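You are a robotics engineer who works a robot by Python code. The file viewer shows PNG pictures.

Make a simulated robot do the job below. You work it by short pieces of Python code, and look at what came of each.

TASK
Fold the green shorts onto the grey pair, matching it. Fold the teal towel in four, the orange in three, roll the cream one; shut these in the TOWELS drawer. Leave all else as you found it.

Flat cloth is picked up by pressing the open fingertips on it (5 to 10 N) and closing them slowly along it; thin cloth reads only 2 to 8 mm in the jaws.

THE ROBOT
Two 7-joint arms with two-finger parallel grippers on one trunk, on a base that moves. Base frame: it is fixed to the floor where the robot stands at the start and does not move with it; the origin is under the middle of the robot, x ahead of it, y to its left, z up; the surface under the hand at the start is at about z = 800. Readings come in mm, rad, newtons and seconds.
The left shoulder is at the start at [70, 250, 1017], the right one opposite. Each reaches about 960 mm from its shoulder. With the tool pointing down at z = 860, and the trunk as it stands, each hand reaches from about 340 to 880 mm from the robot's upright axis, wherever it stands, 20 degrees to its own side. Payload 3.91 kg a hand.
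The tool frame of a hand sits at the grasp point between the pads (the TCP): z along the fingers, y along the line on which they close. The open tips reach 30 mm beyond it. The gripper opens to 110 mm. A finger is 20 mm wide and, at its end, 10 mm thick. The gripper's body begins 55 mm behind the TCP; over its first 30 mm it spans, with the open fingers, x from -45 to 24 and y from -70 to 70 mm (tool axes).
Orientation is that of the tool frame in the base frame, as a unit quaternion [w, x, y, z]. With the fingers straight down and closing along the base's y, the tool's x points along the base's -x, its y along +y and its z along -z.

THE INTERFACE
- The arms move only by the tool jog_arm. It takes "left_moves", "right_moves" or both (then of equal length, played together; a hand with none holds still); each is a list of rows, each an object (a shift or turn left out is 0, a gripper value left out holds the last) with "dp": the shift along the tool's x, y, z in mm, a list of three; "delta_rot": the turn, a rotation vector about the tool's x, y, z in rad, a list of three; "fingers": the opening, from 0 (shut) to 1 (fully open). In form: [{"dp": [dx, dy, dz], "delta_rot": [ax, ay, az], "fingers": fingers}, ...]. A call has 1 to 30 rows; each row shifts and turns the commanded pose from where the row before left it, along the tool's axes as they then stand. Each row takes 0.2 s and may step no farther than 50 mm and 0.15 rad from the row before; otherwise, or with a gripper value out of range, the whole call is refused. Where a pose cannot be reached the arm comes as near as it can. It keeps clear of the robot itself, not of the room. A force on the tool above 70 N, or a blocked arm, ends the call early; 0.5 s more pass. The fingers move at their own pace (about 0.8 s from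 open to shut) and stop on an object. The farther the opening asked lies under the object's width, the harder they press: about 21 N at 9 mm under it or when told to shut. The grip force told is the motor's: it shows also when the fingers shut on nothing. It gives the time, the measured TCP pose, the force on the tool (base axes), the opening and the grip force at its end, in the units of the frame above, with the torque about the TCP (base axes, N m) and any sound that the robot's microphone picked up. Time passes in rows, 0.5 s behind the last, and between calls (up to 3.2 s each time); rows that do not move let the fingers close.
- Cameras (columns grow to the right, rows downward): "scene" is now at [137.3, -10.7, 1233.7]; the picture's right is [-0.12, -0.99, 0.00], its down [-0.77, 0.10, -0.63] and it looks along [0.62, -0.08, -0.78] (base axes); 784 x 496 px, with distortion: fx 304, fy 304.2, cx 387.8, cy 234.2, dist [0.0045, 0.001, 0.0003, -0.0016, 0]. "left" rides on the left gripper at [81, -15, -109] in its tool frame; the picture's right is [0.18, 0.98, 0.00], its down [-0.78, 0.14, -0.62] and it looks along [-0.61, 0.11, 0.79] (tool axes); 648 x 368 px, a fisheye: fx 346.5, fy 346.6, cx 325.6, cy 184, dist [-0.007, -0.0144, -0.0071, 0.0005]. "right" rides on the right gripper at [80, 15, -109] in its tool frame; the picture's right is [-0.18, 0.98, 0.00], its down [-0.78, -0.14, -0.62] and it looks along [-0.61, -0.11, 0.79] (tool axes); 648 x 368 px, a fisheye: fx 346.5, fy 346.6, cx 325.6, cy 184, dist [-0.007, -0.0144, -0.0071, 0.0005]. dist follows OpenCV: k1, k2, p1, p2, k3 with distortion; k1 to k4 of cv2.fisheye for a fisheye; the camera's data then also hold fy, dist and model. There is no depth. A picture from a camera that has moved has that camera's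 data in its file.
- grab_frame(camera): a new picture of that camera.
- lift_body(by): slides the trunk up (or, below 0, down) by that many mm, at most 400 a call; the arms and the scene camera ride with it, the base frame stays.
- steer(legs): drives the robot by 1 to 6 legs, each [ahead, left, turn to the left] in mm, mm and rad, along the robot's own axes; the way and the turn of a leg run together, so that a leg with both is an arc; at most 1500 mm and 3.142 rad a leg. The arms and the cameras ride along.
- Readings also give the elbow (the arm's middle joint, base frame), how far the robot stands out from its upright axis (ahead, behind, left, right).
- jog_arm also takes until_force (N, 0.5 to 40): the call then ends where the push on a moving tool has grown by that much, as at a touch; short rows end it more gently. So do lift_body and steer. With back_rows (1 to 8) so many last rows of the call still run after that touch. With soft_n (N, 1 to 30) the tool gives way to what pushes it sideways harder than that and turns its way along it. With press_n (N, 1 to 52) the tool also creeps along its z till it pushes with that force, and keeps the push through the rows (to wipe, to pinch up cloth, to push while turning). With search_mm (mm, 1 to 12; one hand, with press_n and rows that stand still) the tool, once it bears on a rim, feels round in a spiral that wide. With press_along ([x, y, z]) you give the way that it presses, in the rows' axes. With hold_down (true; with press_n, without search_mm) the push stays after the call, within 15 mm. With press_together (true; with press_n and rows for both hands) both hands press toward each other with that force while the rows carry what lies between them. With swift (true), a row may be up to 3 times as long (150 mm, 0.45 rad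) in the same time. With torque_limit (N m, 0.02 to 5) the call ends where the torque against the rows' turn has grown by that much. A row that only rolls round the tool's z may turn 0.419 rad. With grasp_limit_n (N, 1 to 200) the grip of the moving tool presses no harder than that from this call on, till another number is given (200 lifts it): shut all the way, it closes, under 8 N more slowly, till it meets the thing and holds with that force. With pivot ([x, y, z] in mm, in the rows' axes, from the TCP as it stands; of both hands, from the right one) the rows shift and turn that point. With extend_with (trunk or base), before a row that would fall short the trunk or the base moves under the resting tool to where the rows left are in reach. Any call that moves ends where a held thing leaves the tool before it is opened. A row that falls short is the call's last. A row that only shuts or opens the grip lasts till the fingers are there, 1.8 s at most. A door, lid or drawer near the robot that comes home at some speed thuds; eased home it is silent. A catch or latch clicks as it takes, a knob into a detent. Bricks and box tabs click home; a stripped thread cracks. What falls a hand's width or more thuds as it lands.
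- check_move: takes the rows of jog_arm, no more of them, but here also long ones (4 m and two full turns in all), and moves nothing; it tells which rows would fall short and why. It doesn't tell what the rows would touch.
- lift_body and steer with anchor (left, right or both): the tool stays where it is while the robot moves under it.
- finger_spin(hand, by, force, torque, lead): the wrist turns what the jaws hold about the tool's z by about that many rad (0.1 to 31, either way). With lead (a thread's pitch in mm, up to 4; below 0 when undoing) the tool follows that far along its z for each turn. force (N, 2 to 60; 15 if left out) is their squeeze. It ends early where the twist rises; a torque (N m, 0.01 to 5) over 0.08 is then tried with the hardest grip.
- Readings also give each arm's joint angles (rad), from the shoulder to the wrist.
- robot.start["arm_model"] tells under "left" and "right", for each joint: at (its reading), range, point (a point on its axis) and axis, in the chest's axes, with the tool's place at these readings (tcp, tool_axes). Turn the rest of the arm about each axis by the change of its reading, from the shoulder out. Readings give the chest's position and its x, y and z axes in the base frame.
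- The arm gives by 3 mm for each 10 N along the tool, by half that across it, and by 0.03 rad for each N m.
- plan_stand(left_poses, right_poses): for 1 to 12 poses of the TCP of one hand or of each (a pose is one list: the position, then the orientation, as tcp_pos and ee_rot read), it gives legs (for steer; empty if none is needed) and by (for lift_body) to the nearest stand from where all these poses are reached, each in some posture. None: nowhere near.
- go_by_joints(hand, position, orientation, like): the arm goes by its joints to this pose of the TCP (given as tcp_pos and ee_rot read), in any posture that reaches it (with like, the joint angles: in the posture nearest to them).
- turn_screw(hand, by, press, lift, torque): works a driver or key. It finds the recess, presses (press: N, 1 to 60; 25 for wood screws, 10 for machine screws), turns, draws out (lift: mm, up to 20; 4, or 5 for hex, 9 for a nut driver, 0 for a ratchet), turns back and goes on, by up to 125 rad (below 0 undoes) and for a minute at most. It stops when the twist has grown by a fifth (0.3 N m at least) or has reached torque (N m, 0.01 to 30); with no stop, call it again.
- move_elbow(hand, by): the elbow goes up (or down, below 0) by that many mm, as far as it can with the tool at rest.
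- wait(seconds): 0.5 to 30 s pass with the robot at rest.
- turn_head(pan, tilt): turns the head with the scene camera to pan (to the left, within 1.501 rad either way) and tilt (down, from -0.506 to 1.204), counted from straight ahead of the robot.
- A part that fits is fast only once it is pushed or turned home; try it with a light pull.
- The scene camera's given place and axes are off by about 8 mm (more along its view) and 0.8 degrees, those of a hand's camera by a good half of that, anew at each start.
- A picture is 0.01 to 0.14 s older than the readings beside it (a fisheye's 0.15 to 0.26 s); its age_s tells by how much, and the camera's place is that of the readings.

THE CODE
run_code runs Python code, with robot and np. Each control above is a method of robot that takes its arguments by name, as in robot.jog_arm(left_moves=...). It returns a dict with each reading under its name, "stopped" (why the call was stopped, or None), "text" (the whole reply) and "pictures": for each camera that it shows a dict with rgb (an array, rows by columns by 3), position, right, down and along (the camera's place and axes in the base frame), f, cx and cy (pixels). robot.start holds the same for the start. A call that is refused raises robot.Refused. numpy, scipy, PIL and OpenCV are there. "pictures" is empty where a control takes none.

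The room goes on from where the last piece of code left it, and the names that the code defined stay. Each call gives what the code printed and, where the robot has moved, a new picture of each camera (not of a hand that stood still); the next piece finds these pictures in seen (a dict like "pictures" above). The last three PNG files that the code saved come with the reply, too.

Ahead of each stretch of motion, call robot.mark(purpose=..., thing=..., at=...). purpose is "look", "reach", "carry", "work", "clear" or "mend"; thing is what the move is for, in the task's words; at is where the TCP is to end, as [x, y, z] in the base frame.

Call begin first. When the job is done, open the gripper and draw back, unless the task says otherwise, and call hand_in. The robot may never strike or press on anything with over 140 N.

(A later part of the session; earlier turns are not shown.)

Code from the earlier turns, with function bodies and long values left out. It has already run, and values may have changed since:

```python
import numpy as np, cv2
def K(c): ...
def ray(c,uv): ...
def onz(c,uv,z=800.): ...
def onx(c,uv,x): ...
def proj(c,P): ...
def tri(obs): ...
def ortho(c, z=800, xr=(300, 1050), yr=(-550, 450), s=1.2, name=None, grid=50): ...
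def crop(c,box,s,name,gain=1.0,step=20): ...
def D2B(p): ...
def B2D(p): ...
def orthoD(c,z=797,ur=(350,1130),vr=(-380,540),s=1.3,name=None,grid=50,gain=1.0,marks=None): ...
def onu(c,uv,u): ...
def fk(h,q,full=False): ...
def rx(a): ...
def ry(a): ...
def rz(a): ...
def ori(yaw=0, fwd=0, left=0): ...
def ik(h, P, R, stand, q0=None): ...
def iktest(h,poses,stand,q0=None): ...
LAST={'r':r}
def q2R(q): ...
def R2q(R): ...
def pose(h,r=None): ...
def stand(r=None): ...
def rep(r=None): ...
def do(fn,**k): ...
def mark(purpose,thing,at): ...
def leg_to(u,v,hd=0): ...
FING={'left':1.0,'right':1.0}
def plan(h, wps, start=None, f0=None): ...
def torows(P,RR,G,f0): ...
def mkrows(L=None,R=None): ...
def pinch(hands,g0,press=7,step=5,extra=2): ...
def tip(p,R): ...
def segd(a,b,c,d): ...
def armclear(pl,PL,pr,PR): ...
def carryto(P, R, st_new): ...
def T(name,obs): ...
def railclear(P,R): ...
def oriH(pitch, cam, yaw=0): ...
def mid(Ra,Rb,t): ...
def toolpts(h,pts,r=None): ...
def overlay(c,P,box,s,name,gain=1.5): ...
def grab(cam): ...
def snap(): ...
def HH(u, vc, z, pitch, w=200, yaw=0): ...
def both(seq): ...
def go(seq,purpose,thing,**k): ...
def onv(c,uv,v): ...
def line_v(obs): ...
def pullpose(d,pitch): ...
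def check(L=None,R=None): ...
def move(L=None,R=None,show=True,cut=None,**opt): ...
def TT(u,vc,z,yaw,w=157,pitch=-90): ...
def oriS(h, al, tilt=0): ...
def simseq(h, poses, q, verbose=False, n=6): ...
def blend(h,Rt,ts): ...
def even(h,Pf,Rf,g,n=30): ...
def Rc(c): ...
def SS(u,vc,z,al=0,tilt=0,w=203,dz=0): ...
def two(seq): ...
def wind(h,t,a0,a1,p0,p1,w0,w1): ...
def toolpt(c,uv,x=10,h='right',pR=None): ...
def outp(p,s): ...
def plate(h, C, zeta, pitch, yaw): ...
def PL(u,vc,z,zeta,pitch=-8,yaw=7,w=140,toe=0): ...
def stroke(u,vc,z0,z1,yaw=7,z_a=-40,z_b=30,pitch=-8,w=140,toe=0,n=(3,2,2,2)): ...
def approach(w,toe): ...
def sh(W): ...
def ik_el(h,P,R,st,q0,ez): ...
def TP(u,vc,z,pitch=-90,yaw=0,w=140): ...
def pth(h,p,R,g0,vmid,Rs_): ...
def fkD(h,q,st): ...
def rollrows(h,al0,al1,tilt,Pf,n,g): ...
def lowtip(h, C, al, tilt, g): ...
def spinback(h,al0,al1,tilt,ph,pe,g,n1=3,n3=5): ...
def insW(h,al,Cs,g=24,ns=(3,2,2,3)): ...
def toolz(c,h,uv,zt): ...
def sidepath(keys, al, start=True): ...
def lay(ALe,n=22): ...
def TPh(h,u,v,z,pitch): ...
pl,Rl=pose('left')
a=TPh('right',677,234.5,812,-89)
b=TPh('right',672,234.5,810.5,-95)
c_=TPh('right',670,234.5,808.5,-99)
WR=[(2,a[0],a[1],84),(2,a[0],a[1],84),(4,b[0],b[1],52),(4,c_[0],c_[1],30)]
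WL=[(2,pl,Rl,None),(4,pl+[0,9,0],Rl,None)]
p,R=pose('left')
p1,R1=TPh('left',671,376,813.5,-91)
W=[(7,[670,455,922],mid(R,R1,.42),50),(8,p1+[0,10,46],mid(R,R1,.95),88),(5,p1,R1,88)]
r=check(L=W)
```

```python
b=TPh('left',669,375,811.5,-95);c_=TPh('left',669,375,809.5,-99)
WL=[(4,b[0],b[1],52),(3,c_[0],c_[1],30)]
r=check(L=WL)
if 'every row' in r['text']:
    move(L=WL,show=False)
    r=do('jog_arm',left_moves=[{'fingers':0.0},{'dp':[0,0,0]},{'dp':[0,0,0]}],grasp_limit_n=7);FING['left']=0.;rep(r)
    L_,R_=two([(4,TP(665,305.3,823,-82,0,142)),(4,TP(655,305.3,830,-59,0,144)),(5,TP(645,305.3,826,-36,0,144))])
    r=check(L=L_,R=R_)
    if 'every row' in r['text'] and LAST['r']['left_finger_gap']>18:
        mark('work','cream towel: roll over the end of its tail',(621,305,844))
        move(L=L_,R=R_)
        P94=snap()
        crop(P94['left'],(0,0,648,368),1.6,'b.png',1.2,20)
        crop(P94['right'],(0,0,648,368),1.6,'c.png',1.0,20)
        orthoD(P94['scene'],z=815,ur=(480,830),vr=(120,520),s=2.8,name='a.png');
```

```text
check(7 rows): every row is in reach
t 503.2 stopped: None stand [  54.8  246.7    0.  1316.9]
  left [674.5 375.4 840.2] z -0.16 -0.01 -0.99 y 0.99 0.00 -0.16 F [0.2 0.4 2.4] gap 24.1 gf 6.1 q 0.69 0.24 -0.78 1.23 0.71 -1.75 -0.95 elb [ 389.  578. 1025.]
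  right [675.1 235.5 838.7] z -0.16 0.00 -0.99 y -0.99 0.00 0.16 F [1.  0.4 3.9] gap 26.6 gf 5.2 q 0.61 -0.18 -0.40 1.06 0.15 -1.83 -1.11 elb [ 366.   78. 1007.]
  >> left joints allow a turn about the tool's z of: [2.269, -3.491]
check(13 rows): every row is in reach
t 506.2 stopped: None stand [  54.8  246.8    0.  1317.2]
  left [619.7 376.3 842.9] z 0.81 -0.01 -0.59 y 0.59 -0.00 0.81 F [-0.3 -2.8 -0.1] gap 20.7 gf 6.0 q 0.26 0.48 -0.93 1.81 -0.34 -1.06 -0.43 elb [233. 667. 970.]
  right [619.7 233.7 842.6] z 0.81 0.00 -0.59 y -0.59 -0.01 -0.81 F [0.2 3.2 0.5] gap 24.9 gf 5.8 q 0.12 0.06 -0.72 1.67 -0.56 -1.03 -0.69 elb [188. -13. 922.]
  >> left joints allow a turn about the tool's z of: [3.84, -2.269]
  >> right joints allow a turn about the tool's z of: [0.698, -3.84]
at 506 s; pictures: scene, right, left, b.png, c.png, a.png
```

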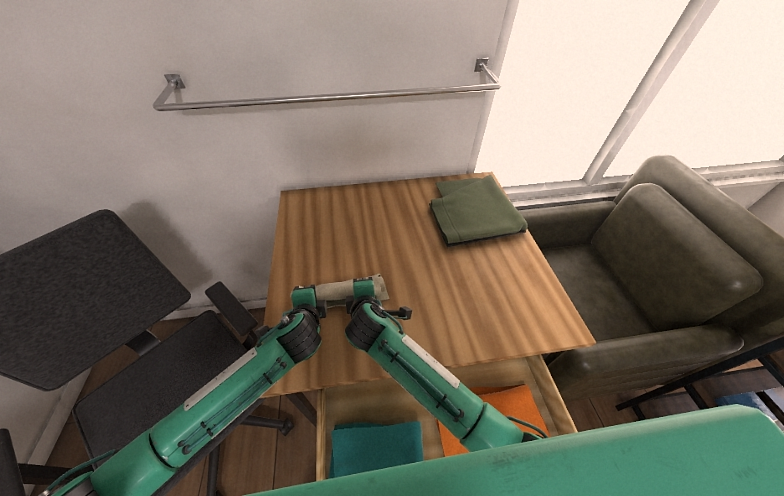

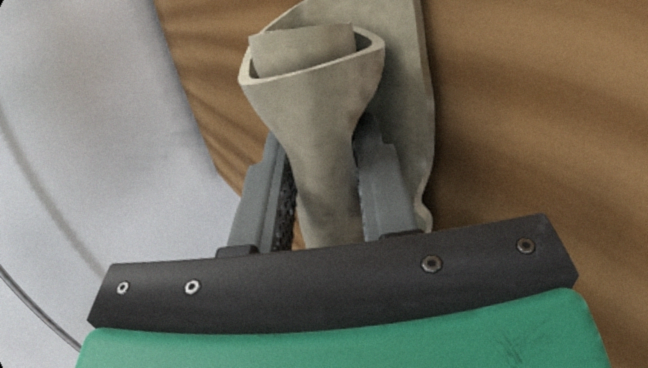

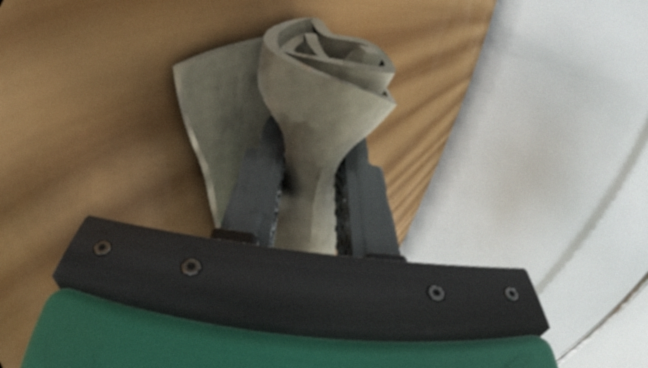

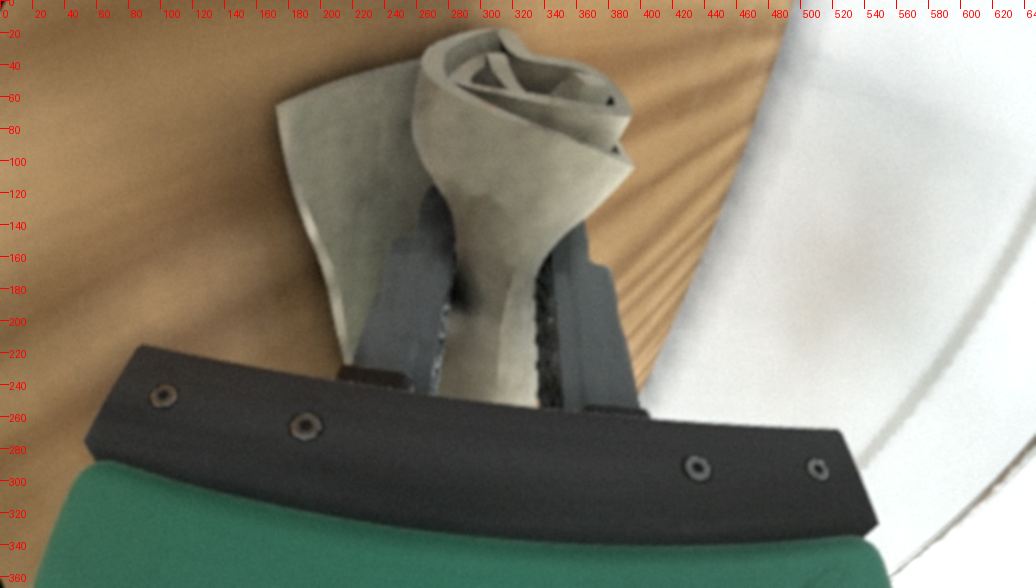

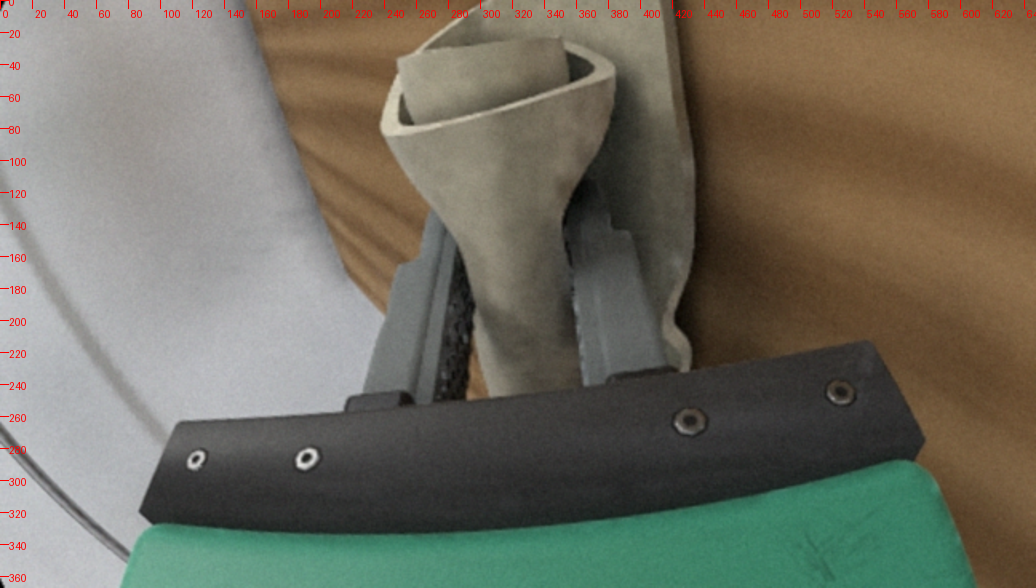

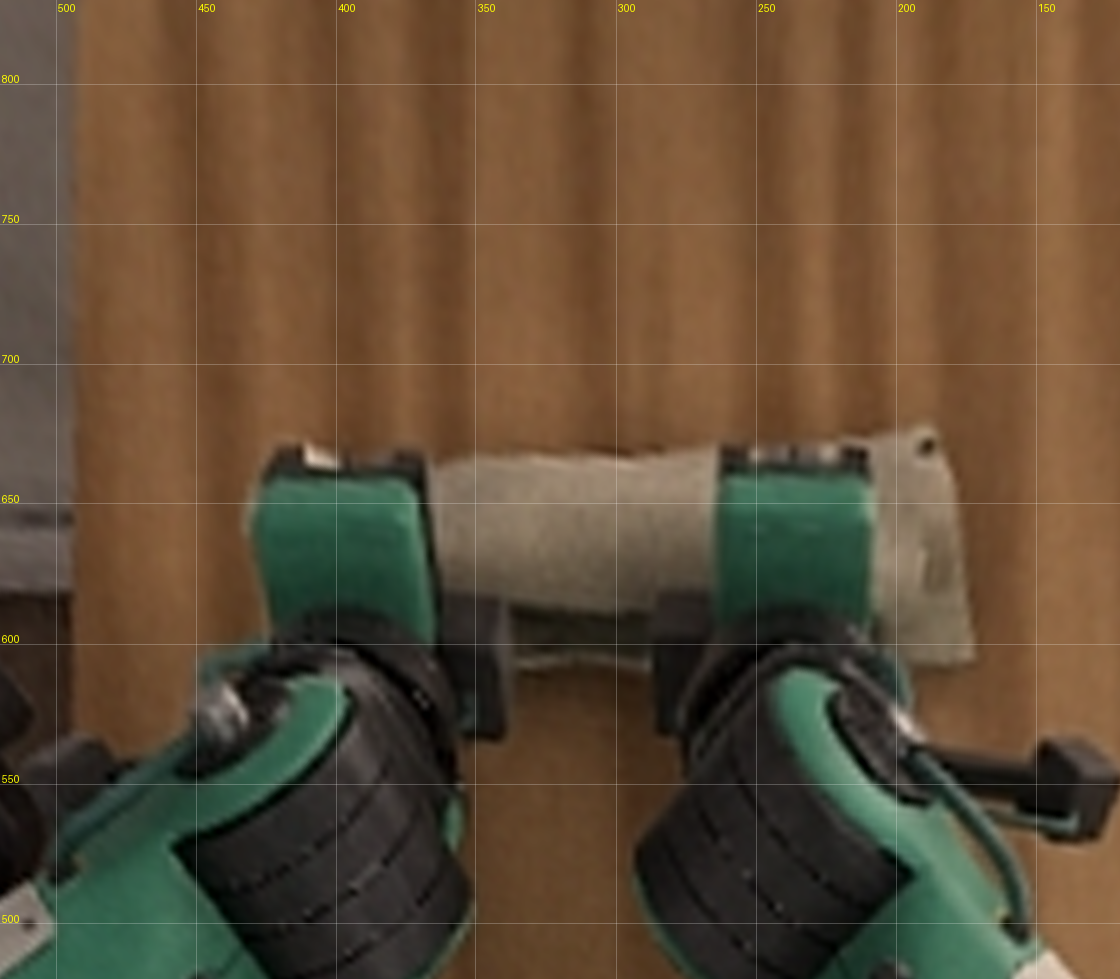

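```python
def farpair(uf,zf,pdeg,g,vc=305,w=141):
    a=np.radians(pdeg);h=(g+11)/2
    return TP(uf-h*np.sin(a),vc,zf-h*np.cos(a),-pdeg,0,w)
seq=[(2,farpair(655,846,37,33),33),(2,farpair(650,846,46,41),41),(2,farpair(646,845,56,52),52),(3,farpair(644,840,66,60),60)]
L_,R_=two(seq)
r=check(L=L_,R=R_)
if 'every row' in r['text']:
    mark('work','cream towel: roll over the end of its tail',(600,305,850))
    move(L=L_,R=R_)
    P95=snap()
    crop(P95['left'],(0,0,648,368),1.6,'b.png',1.2,20)
    crop(P95['right'],(0,0,648,368),1.6,'c.png',1.0,20)
    orthoD(P95['scene'],z=815,ur=(480,830),vr=(120,520),s=2.8,name='a.png');
```

```text
check(9 rows): every row is in reach
t 509.2 stopped: None stand [  54.8  246.8    0.  1317.3]
  left [599.8 377.2 852.6] z 0.41 0.01 -0.91 y 0.91 0.01 0.41 F [-0.4  0.6 -0.1] gap 60.5 gf 0.0 q 0.39 0.45 -0.86 1.83 0.26 -1.47 -0.68 elb [281. 656. 983.]
  right [600.2 232.3 852.8] z 0.41 -0.00 -0.91 y -0.91 0.01 -0.41 F [ 0.6 -0.3  0.5] gap 59.9 gf 0.1 q 0.22 -0.03 -0.61 1.69 -0.14 -1.54 -0.97 elb [229.  22. 931.]
  >> left joints allow a turn about the tool's z of: [3.491, -2.269]
  >> right joints allow a turn about the tool's z of: [0.349, -3.665]
at 509 s; pictures: scene, right, left, b.png, c.png, a.png
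```

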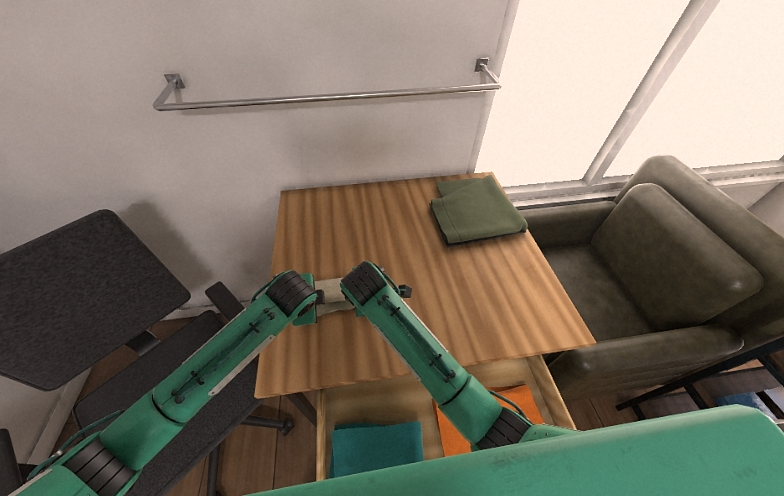

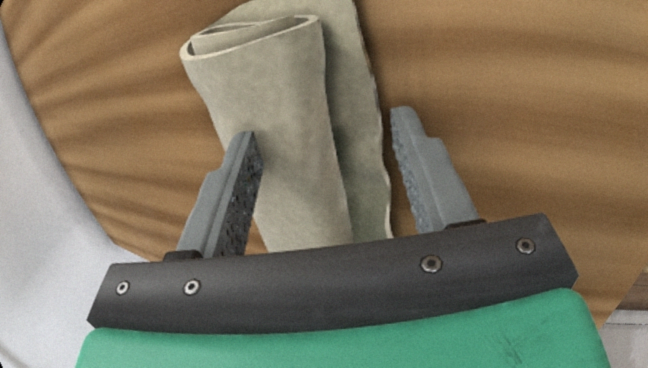

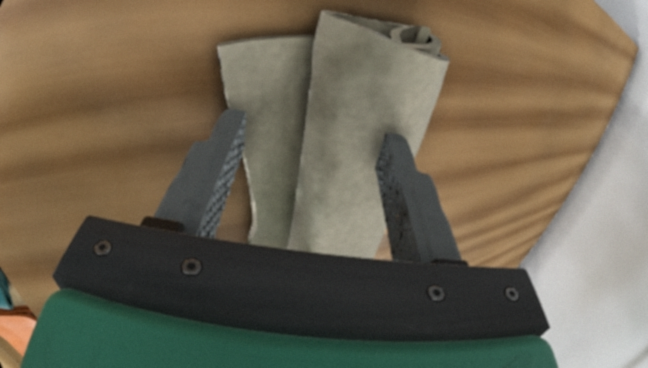

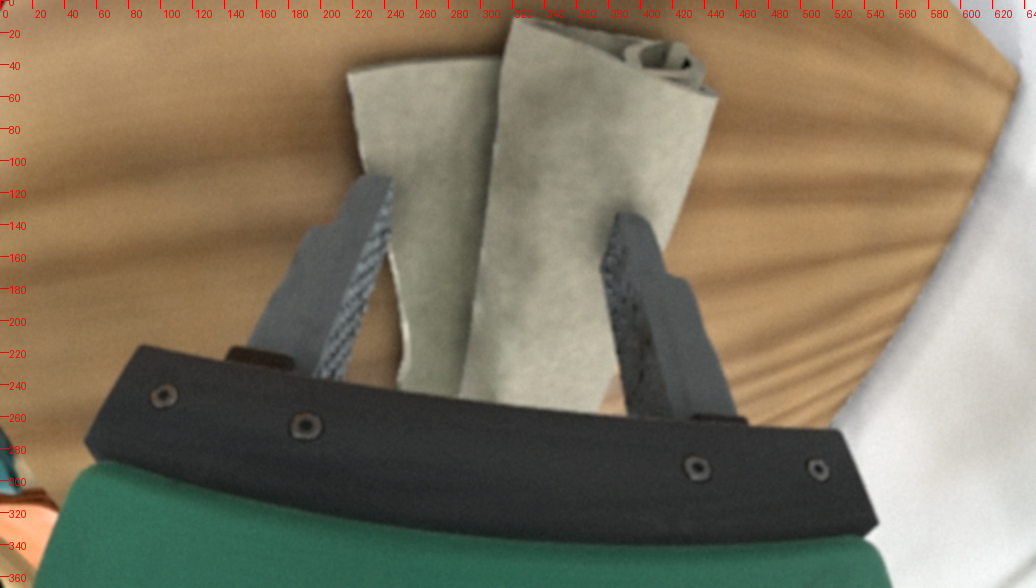

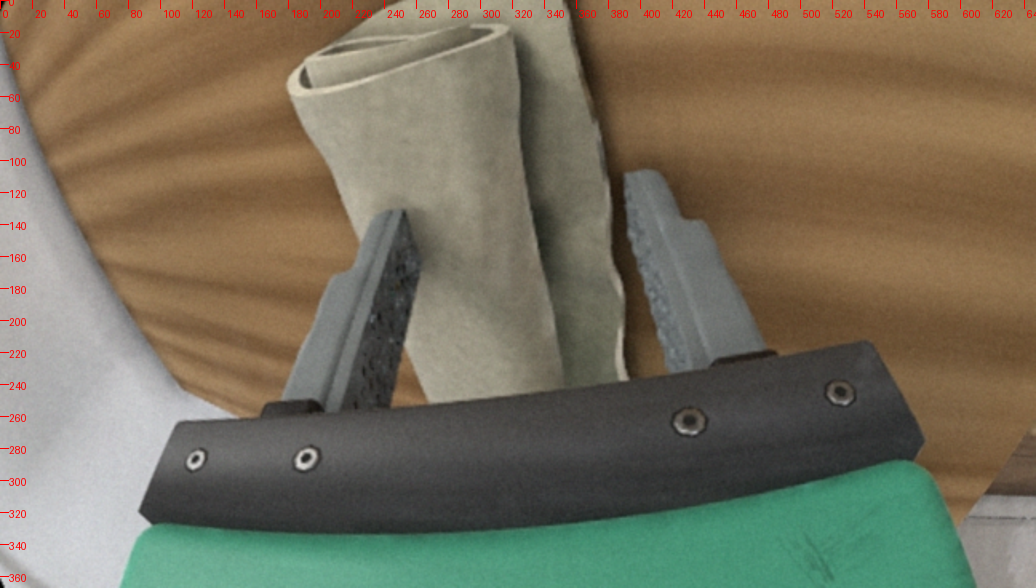

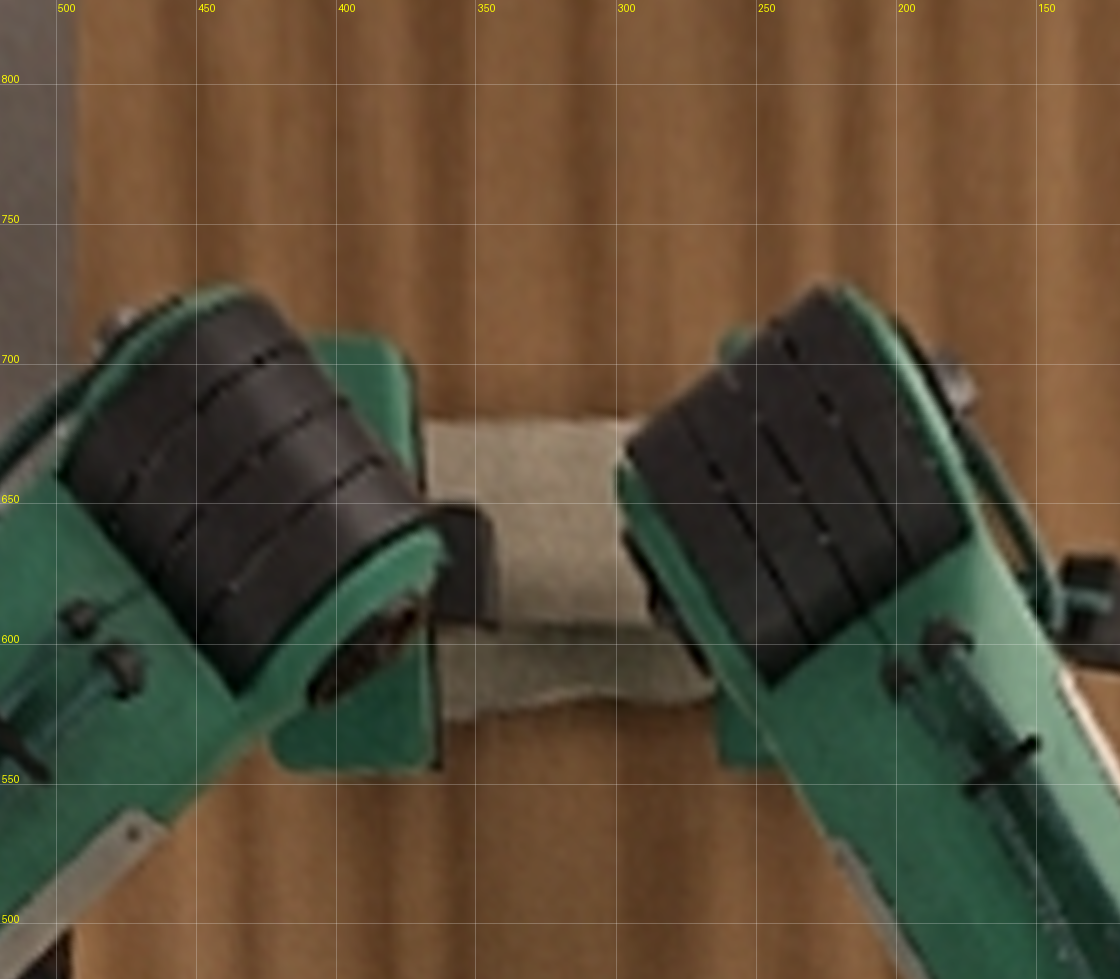

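```python
seq=[(2,farpair(657,847,72,60),60),(3,farpair(676,838,82,60),60),(2,farpair(675,827,85,60),60),(5,farpair(640,828,85,60),60),(6,farpair(598,827,85,60),60)]
L_,R_=two(seq)
r=check(L=L_,R=R_)
if 'every row' in r['text']:
    mark('work','cream towel: roll over the end of its tail',(560,305,855))
    move(L=L_,R=R_)
    P96=snap()
    crop(P96['left'],(0,0,648,368),1.6,'b.png',1.2,20)
    crop(P96['right'],(0,0,648,368),1.6,'c.png',1.0,20)
    orthoD(P96['scene'],z=815,ur=(480,830),vr=(120,520),s=2.8,name='a.png');
```

```text
check(18 rows): every row is in reach
t 513.4 stopped: None stand [  54.8  246.8    0.  1317.7]
  left [559.7 375.4 853.8] z 0.09 0.00 -1.00 y 1.00 -0.00 0.09 F [0.2 0.7 0.1] gap 60.5 gf 0.4 q 0.43 0.41 -0.82 1.80 0.53 -1.72 -0.72 elb [294. 645. 985.]
  right [560.  234.9 853.3] z 0.09 -0.00 -1.00 y -1.00 -0.00 -0.09 F [0.8 0.  0.5] gap 60.2 gf 0.0 q 0.24 -0.10 -0.54 1.66 -0.01 -1.84 -1.03 elb [239.  47. 937.]
  >> left joints allow a turn about the tool's z of: [2.793, -2.618]
  >> right joints allow a turn about the tool's z of: [0.175, -2.967]
at 513 s; pictures: scene, right, left, b.png, c.png, a.png
```

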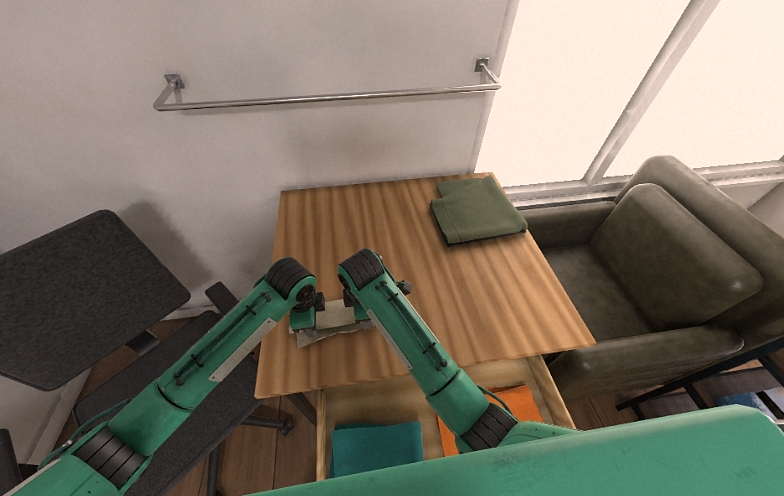

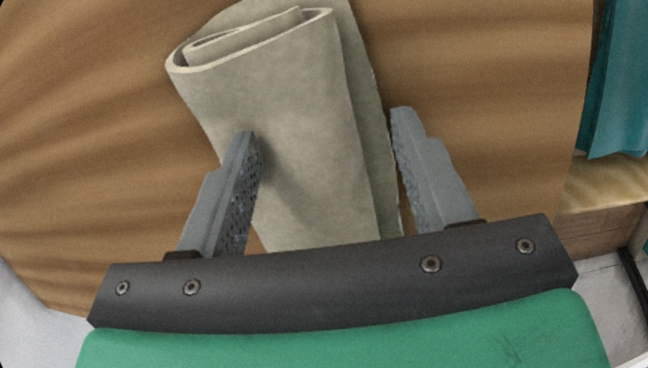

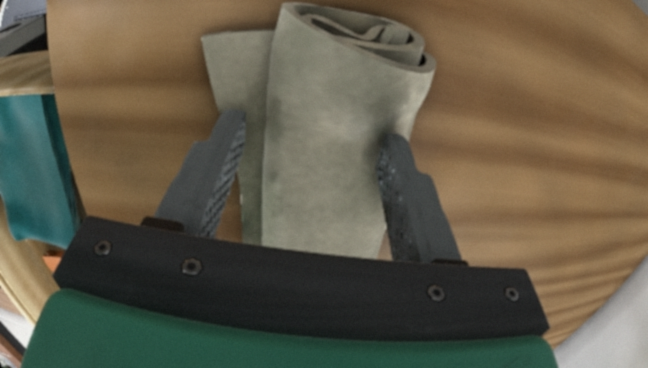

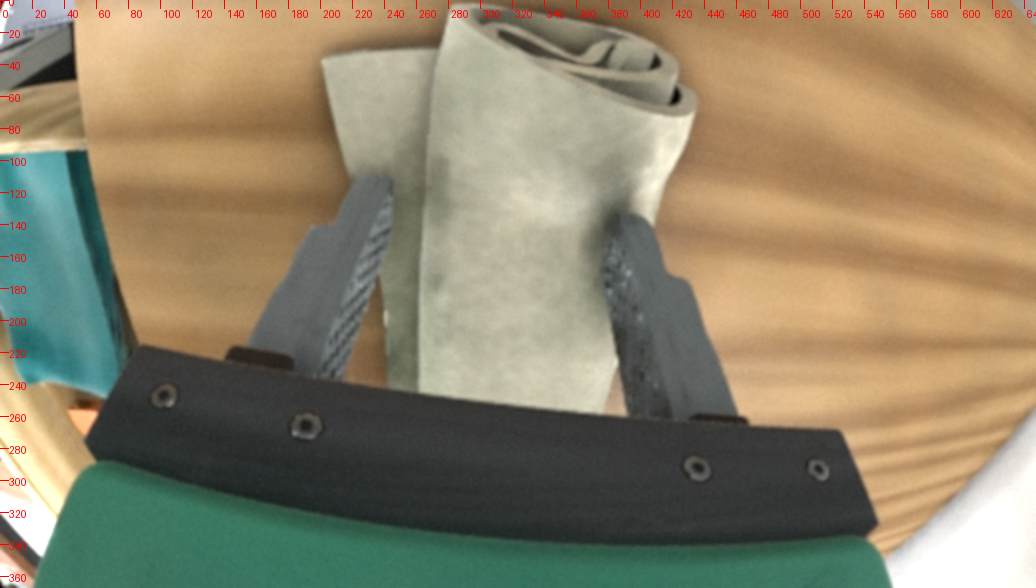

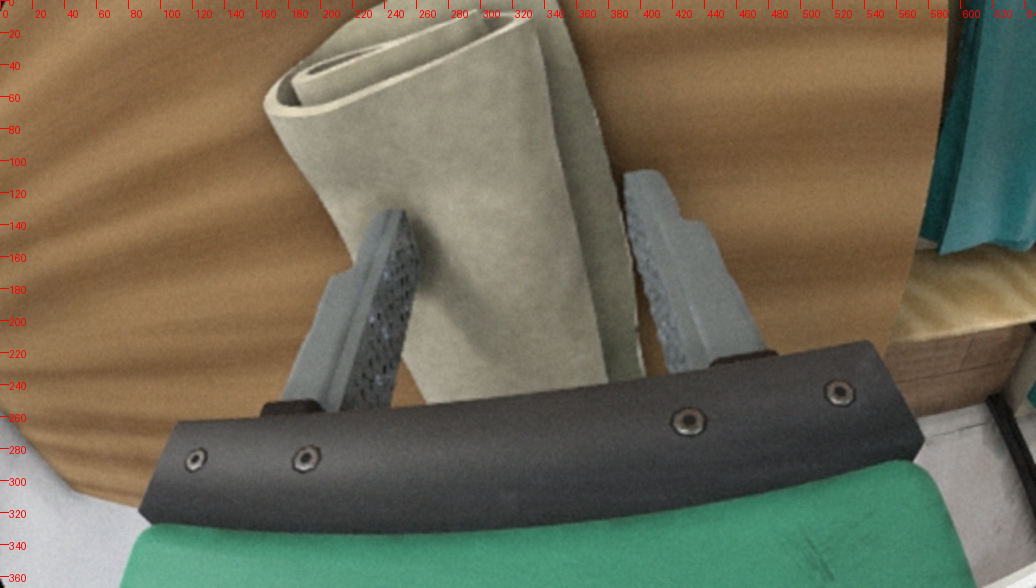

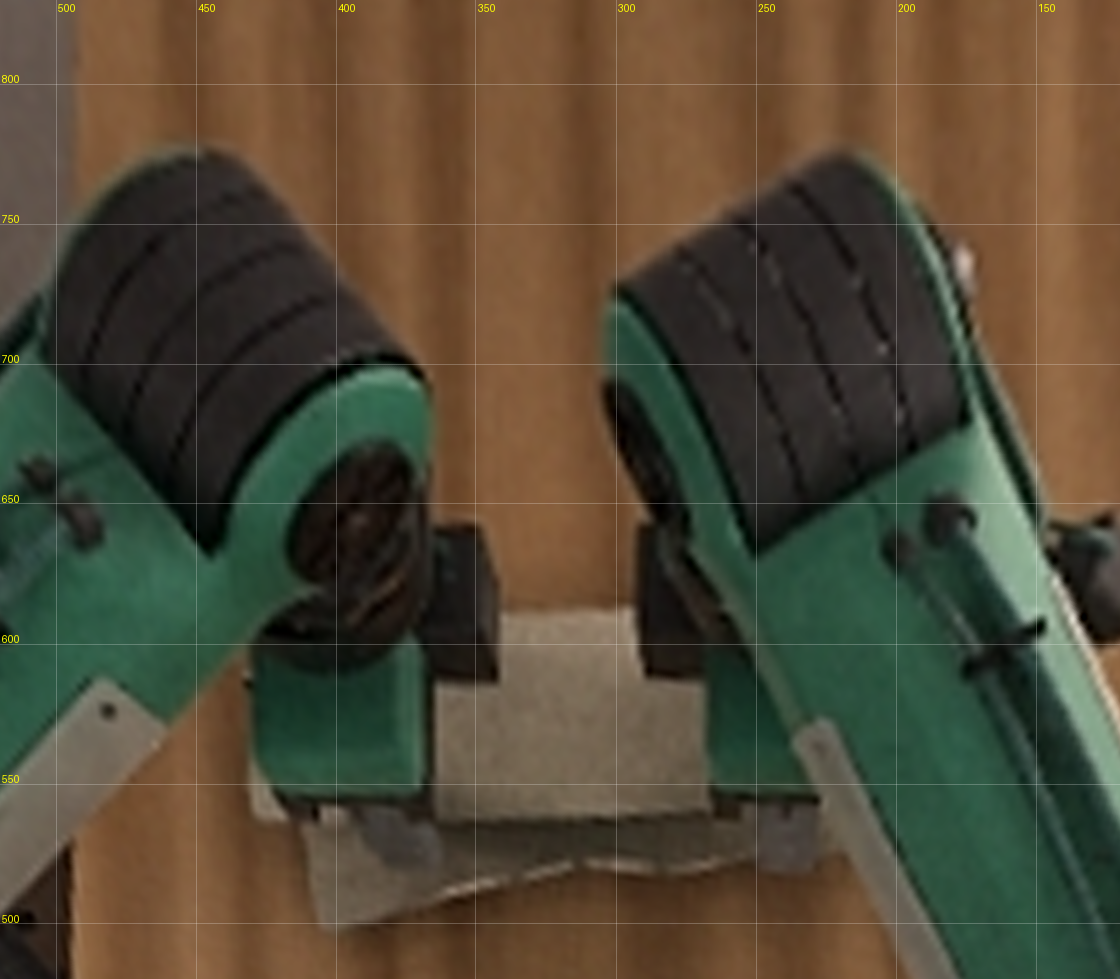

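```python
cl,cr=P96['left'],P96['right']
print('L tail',B2D(onz(cl,[(201,36),(218,108),(238,170),(243,240)],801)).round().tolist())
print('L near',B2D(onz(cl,[(272,40),(266,110),(262,170),(262,240)],820)).round().tolist())
print('L far',B2D(onz(cl,[(434,70),(415,120),(385,225),(378,255)],820)).round().tolist())
print('R tail',B2D(onz(cr,[(352,5),(375,80),(388,130),(402,230)],801)).round().tolist())
print('R near',B2D(onz(cr,[(335,15),(348,90),(360,150),(379,235)],820)).round().tolist())
print('R far',B2D(onz(cr,[(165,63),(205,130),(250,215),(266,250)],820)).round().tolist())
crop(cl,(180,0,460,140),4,'b.png',1.3,20);crop(cr,(140,0,420,140),4,'c.png',1.0,20)
```

```text
L tail [[506.0, 413.0, 801.0], [516.0, 375.0, 801.0], [528.0, 337.0, 801.0], [532.0, 278.0, 801.0]]
L near [[540.0, 418.0, 820.0], [541.0, 386.0, 820.0], [542.0, 352.0, 820.0], [545.0, 300.0, 820.0]]
L far [[612.0, 417.0, 820.0], [611.0, 390.0, 820.0], [616.0, 320.0, 820.0], [620.0, 292.0, 820.0]]
R tail [[543.0, 180.0, 801.0], [538.0, 218.0, 801.0], [534.0, 247.0, 801.0], [530.0, 324.0, 801.0]]
R near [[550.0, 180.0, 820.0], [550.0, 214.0, 820.0], [549.0, 246.0, 820.0], [544.0, 306.0, 820.0]]
R far [[632.0, 184.0, 820.0], [624.0, 223.0, 820.0], [618.0, 283.0, 820.0], [617.0, 314.0, 820.0]]
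at 513 s; pictures: b.png, c.png
```

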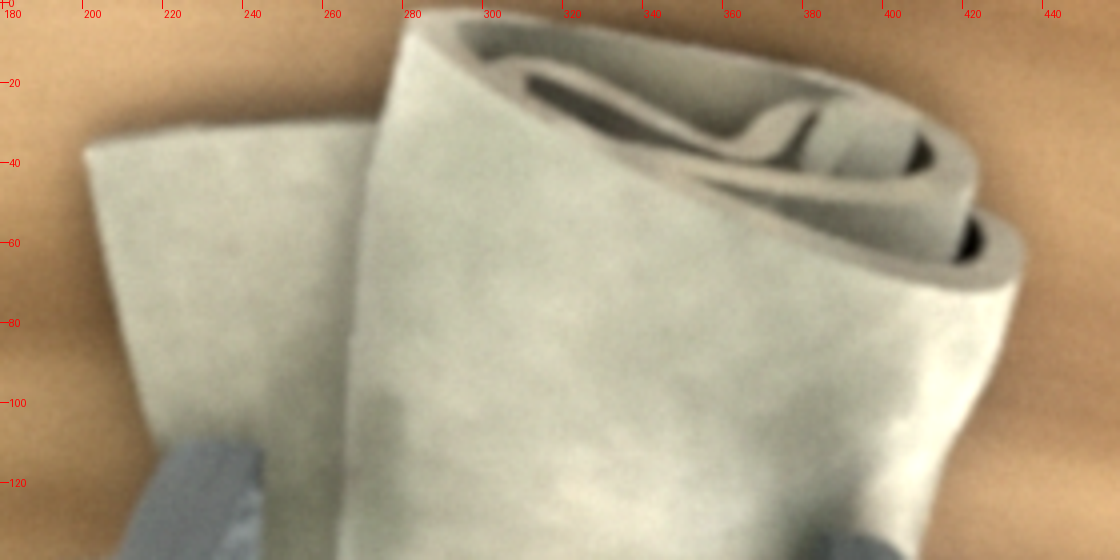

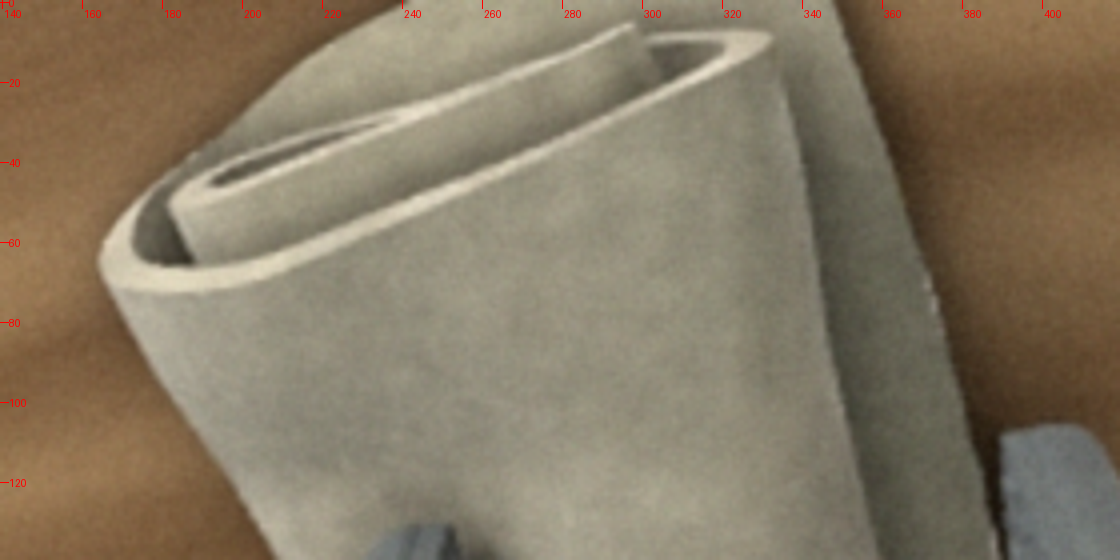

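```python
def pair(uL,uR,z,pitch,vL=372,vR=238): return [TPh('left',uL,vL,z,pitch),TPh('right',uR,vR,z,pitch)]
seq=[(2,farpair(599,843,80,64,305,139),64),(3,pair(574,582,838,-82),90),(3,pair(576,586,813.5,-90),90),(4,pair(576,584,811.5,-95),52),(3,pair(577,583,810.5,-98),30)]
L_,R_=two(seq)
r=check(L=L_,R=R_)
if 'every row' in r['text']:
    mark('reach','cream towel: grip across the roll',(584,305,840))
    move(L=L_,R=R_,show=False)
    st_=[{'fingers':0.0},{'dp':[0,0,0]},{'dp':[0,0,0]}]
    r=do('jog_arm',left_moves=st_,right_moves=st_,grasp_limit_n=6);FING['left']=FING['right']=0.;rep(r)
    P97=snap()
    crop(P97['left'],(0,0,648,368),1.6,'b.png',1.2,20)
    crop(P97['right'],(0,0,648,368),1.6,'c.png',1.0,20)
    orthoD(P97['scene'],z=708,ur=(150,650),vr=(-250,450),s=1.7,name='a.png');
```

```text
check(15 rows): every row is in reach
t 520.5 stopped: None stand [  54.8  246.8    0.  1317.6]
  left [581.3 371.7 841.2] z -0.14 -0.01 -0.99 y 0.99 -0.00 -0.14 F [0.2 0.6 1.4] gap 24.9 gf 3.7 q 0.52 0.34 -0.79 1.58 0.69 -1.82 -0.80 elb [328. 616. 992.]
  right [587.1 238.1 840.3] z -0.14 0.00 -0.99 y -0.99 -0.00 0.14 F [0.7 0.7 0.8] gap 29.7 gf 4.4 q 0.38 -0.14 -0.47 1.42 0.12 -1.94 -1.05 elb [291.  64. 958.]
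  >> left joints allow a turn about the tool's z of: [2.443, -2.618]
  >> right joints allow a turn about the tool's z of: [0.0, -2.443]
at 520 s; pictures: scene, right, left, b.png, c.png, a.png
```

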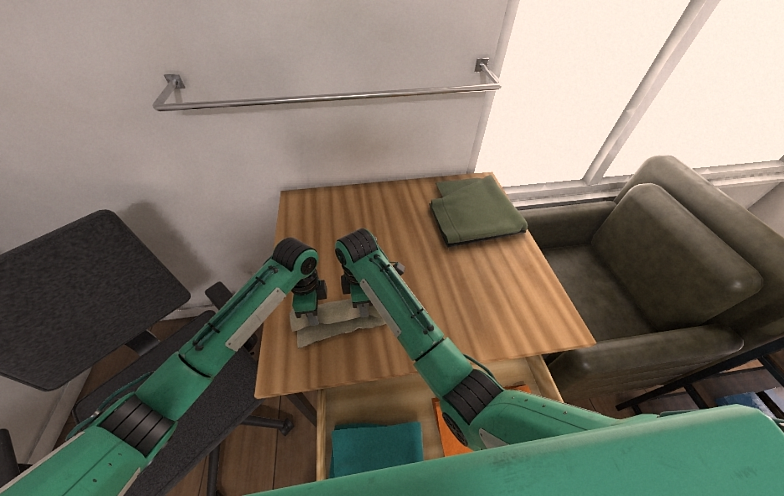

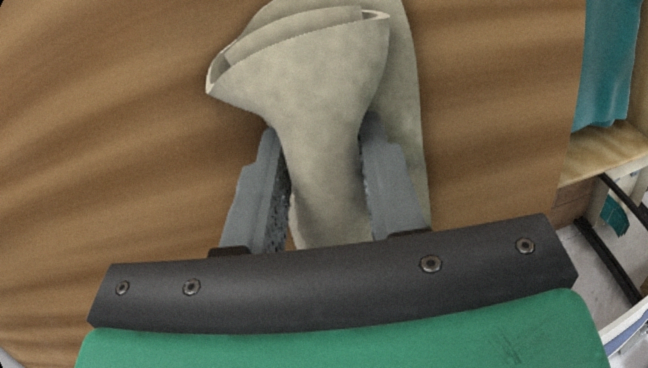

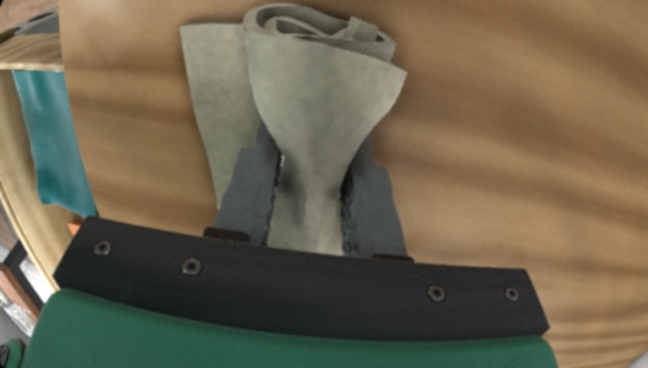

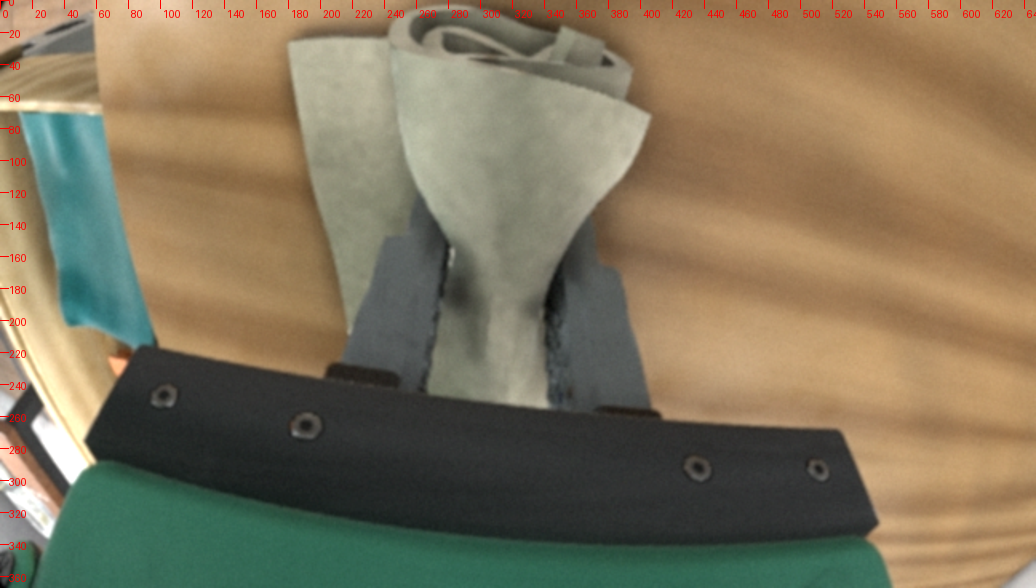

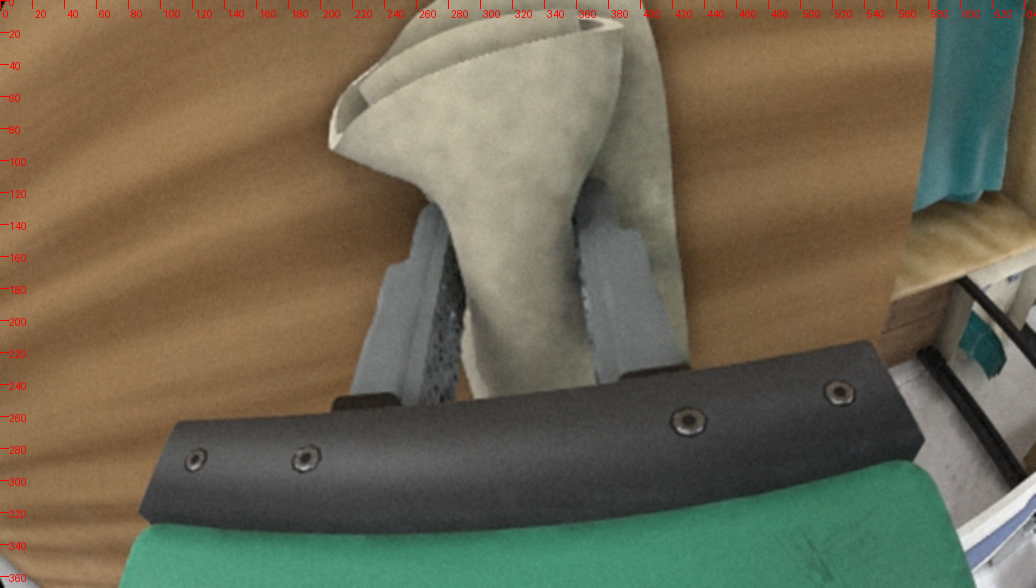

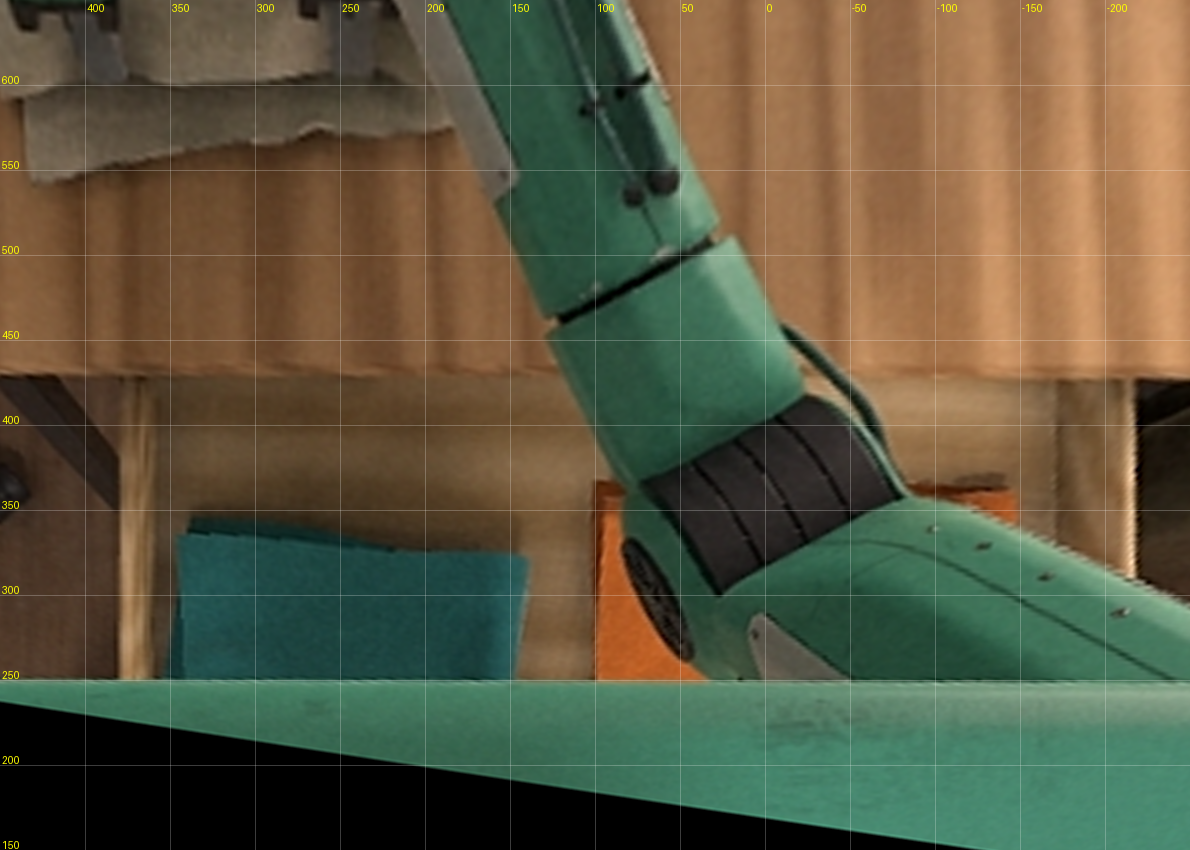

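```python
def place_seq(du=0,dv=0):
    f=lambda u,z,p:TP(u+du,227+dv,z,p,0,135)
    return [(6,f(335,872,-88)),(4,f(316,806,-84)),(4,f(345,760,-75)),(4,f(380,728,-66)),(3,f(399,714,-62))]
lift=[(4,TP(578,300,850,-95,0,135)),(6,TP(560,262,908,-90,0,135))]
L_,R_=two(lift+place_seq(170,20))
r=check(L=L_,R=R_)
for h,W in (('left',L_),('right',R_)):
    iktest(h,[(w[1],w[2]) for w in W],(54.8,246.8,0,1317),np.array(LAST['r'][h+'_joint angles']))
```

```text
check(31 rows): every row is in reach
left [580.6 367.5 879.9] err 0 0.00 q 0.54 0.34 -0.78 1.66 0.68 -1.87 -0.76 elbow [335. 619. 997.]
left [560.  329.5 938. ] err 0 0.00 q 0.56 0.29 -0.80 1.82 0.64 -1.98 -0.64 elbow [344. 600. 997.]
left [504.  314.5 902. ] err 0 0.00 q 0.44 0.31 -0.88 1.93 0.54 -1.92 -0.57 elbow [303. 608. 975.]
left [482.9 314.5 835.8] err 0 0.00 q 0.34 0.35 -0.96 1.89 0.41 -1.73 -0.56 elbow [267. 623. 963.]
left [507.2 314.5 789. ] err 0 0.00 q 0.32 0.36 -1.01 1.79 0.24 -1.51 -0.55 elbow [258. 626. 961.]
left [537.8 314.5 755.4] err 0 0.00 q 0.32 0.35 -1.05 1.68 0.09 -1.32 -0.51 elbow [256. 622. 959.]
left [554.9 314.5 740.5] err 0 0.00 q 0.32 0.34 -1.06 1.61 0.02 -1.23 -0.49 elbow [257. 617. 958.]
right [580.6 232.5 879.9] err 0 0.00 q 0.45 -0.02 -0.62 1.54 0.32 -1.98 -0.89 elbow [314.  18. 965.]
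right [560.  194.5 938. ] err 0 0.00 q 0.57 0.24 -0.83 1.79 0.63 -1.98 -0.62 elbow [351. -82. 997.]
right [504.  179.5 902. ] err 0 0.00 q 0.44 0.33 -0.87 1.93 0.55 -1.91 -0.57 elbow [ 302. -113.  976.]
right [482.9 179.5 835.8] err 0 0.00 q 0.34 0.37 -0.95 1.90 0.41 -1.73 -0.56 elbow [ 265. -128.  965.]
right [507.2 179.5 789. ] err 0 0.00 q 0.32 0.38 -1.01 1.80 0.25 -1.51 -0.55 elbow [ 256. -131.  963.]
right [537.8 179.5 755.4] err 0 0.00 q 0.31 0.36 -1.04 1.68 0.10 -1.32 -0.52 elbow [ 254. -127.  960.]
right [554.9 179.5 740.5] err 0 0.00 q 0.32 0.35 -1.05 1.61 0.02 -1.23 -0.49 elbow [ 255. -121.  959.]
at 520 s; pictures: scene
```

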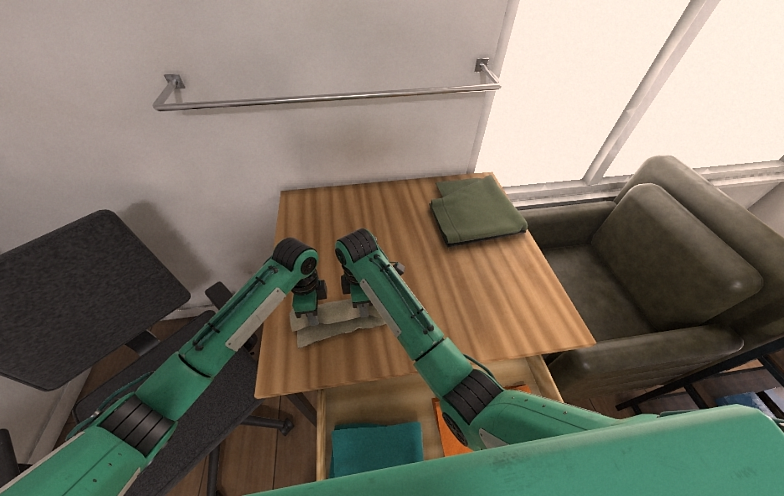

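```python
lift=[(4,TP(577,300,850,-93,0,135)),(6,TP(555,252,908,-86,0,135))]
L_,R_=two(lift)
r=check(L=L_,R=R_)
if 'every row' in r['text']:
    mark('carry','cream towel: into the TOWELS drawer',(385,227,740))
    r=move(L=L_,R=R_)
    if not r['stopped'] and min(r['left_finger_gap'],r['right_finger_gap'])>12:
        r=do('steer',legs=[leg_to(-115,227,0)]);rep(r)
    P98=snap()
    crop(P98['left'],(0,0,648,368),1.6,'b.png',1.2,20)
    crop(P98['right'],(0,0,648,368),1.6,'c.png',1.0,20)
    orthoD(P98['scene'],z=708,ur=(100,650),vr=(-250,450),s=1.7,name='a.png');
```

```text
check(10 rows): every row is in reach
t 523.1 stopped: None stand [  54.8  246.8    0.  1317.3]
  left [552.9 318.4 936.6] z 0.07 -0.00 -1.00 y 1.00 -0.00 0.07 F [-0.1 -1.6 -0.4] gap 21.0 gf 4.5 q 0.69 0.40 -1.03 1.89 0.76 -1.83 -0.45 elb [ 373.  638. 1035.]
  right [553.2 184.1 937.7] z 0.07 0.00 -1.00 y -1.00 -0.00 -0.07 F [0.6 2.2 0. ] gap 27.4 gf 5.0 q 0.46 0.20 -0.73 1.88 0.44 -2.01 -0.72 elb [316. -69. 971.]
  >> left joints allow a turn about the tool's z of: [2.793, -2.618]
  >> right joints allow a turn about the tool's z of: [2.618, -2.793]
t 525.2 stopped: None stand [-114.5  229.5    0.3 1317.3]
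  left [381.1 298.8 937.2] z 0.07 0.00 -1.00 y 1.00 0.00 0.07 F [-0.1 -1.5 -0.4] gap 20.7 gf 4.3 q 0.69 0.40 -1.03 1.89 0.75 -1.83 -0.45 elb [ 203.  618. 1035.]
  right [380.3 164.4 938.7] z 0.07 0.00 -1.00 y -1.00 -0.00 -0.07 F [0.2 2.4 0.2] gap 27.4 gf 4.3 q 0.46 0.20 -0.73 1.88 0.44 -2.01 -0.72 elb [144. -88. 970.]
at 526 s; pictures: scene, right, left, b.png, c.png, a.png
```

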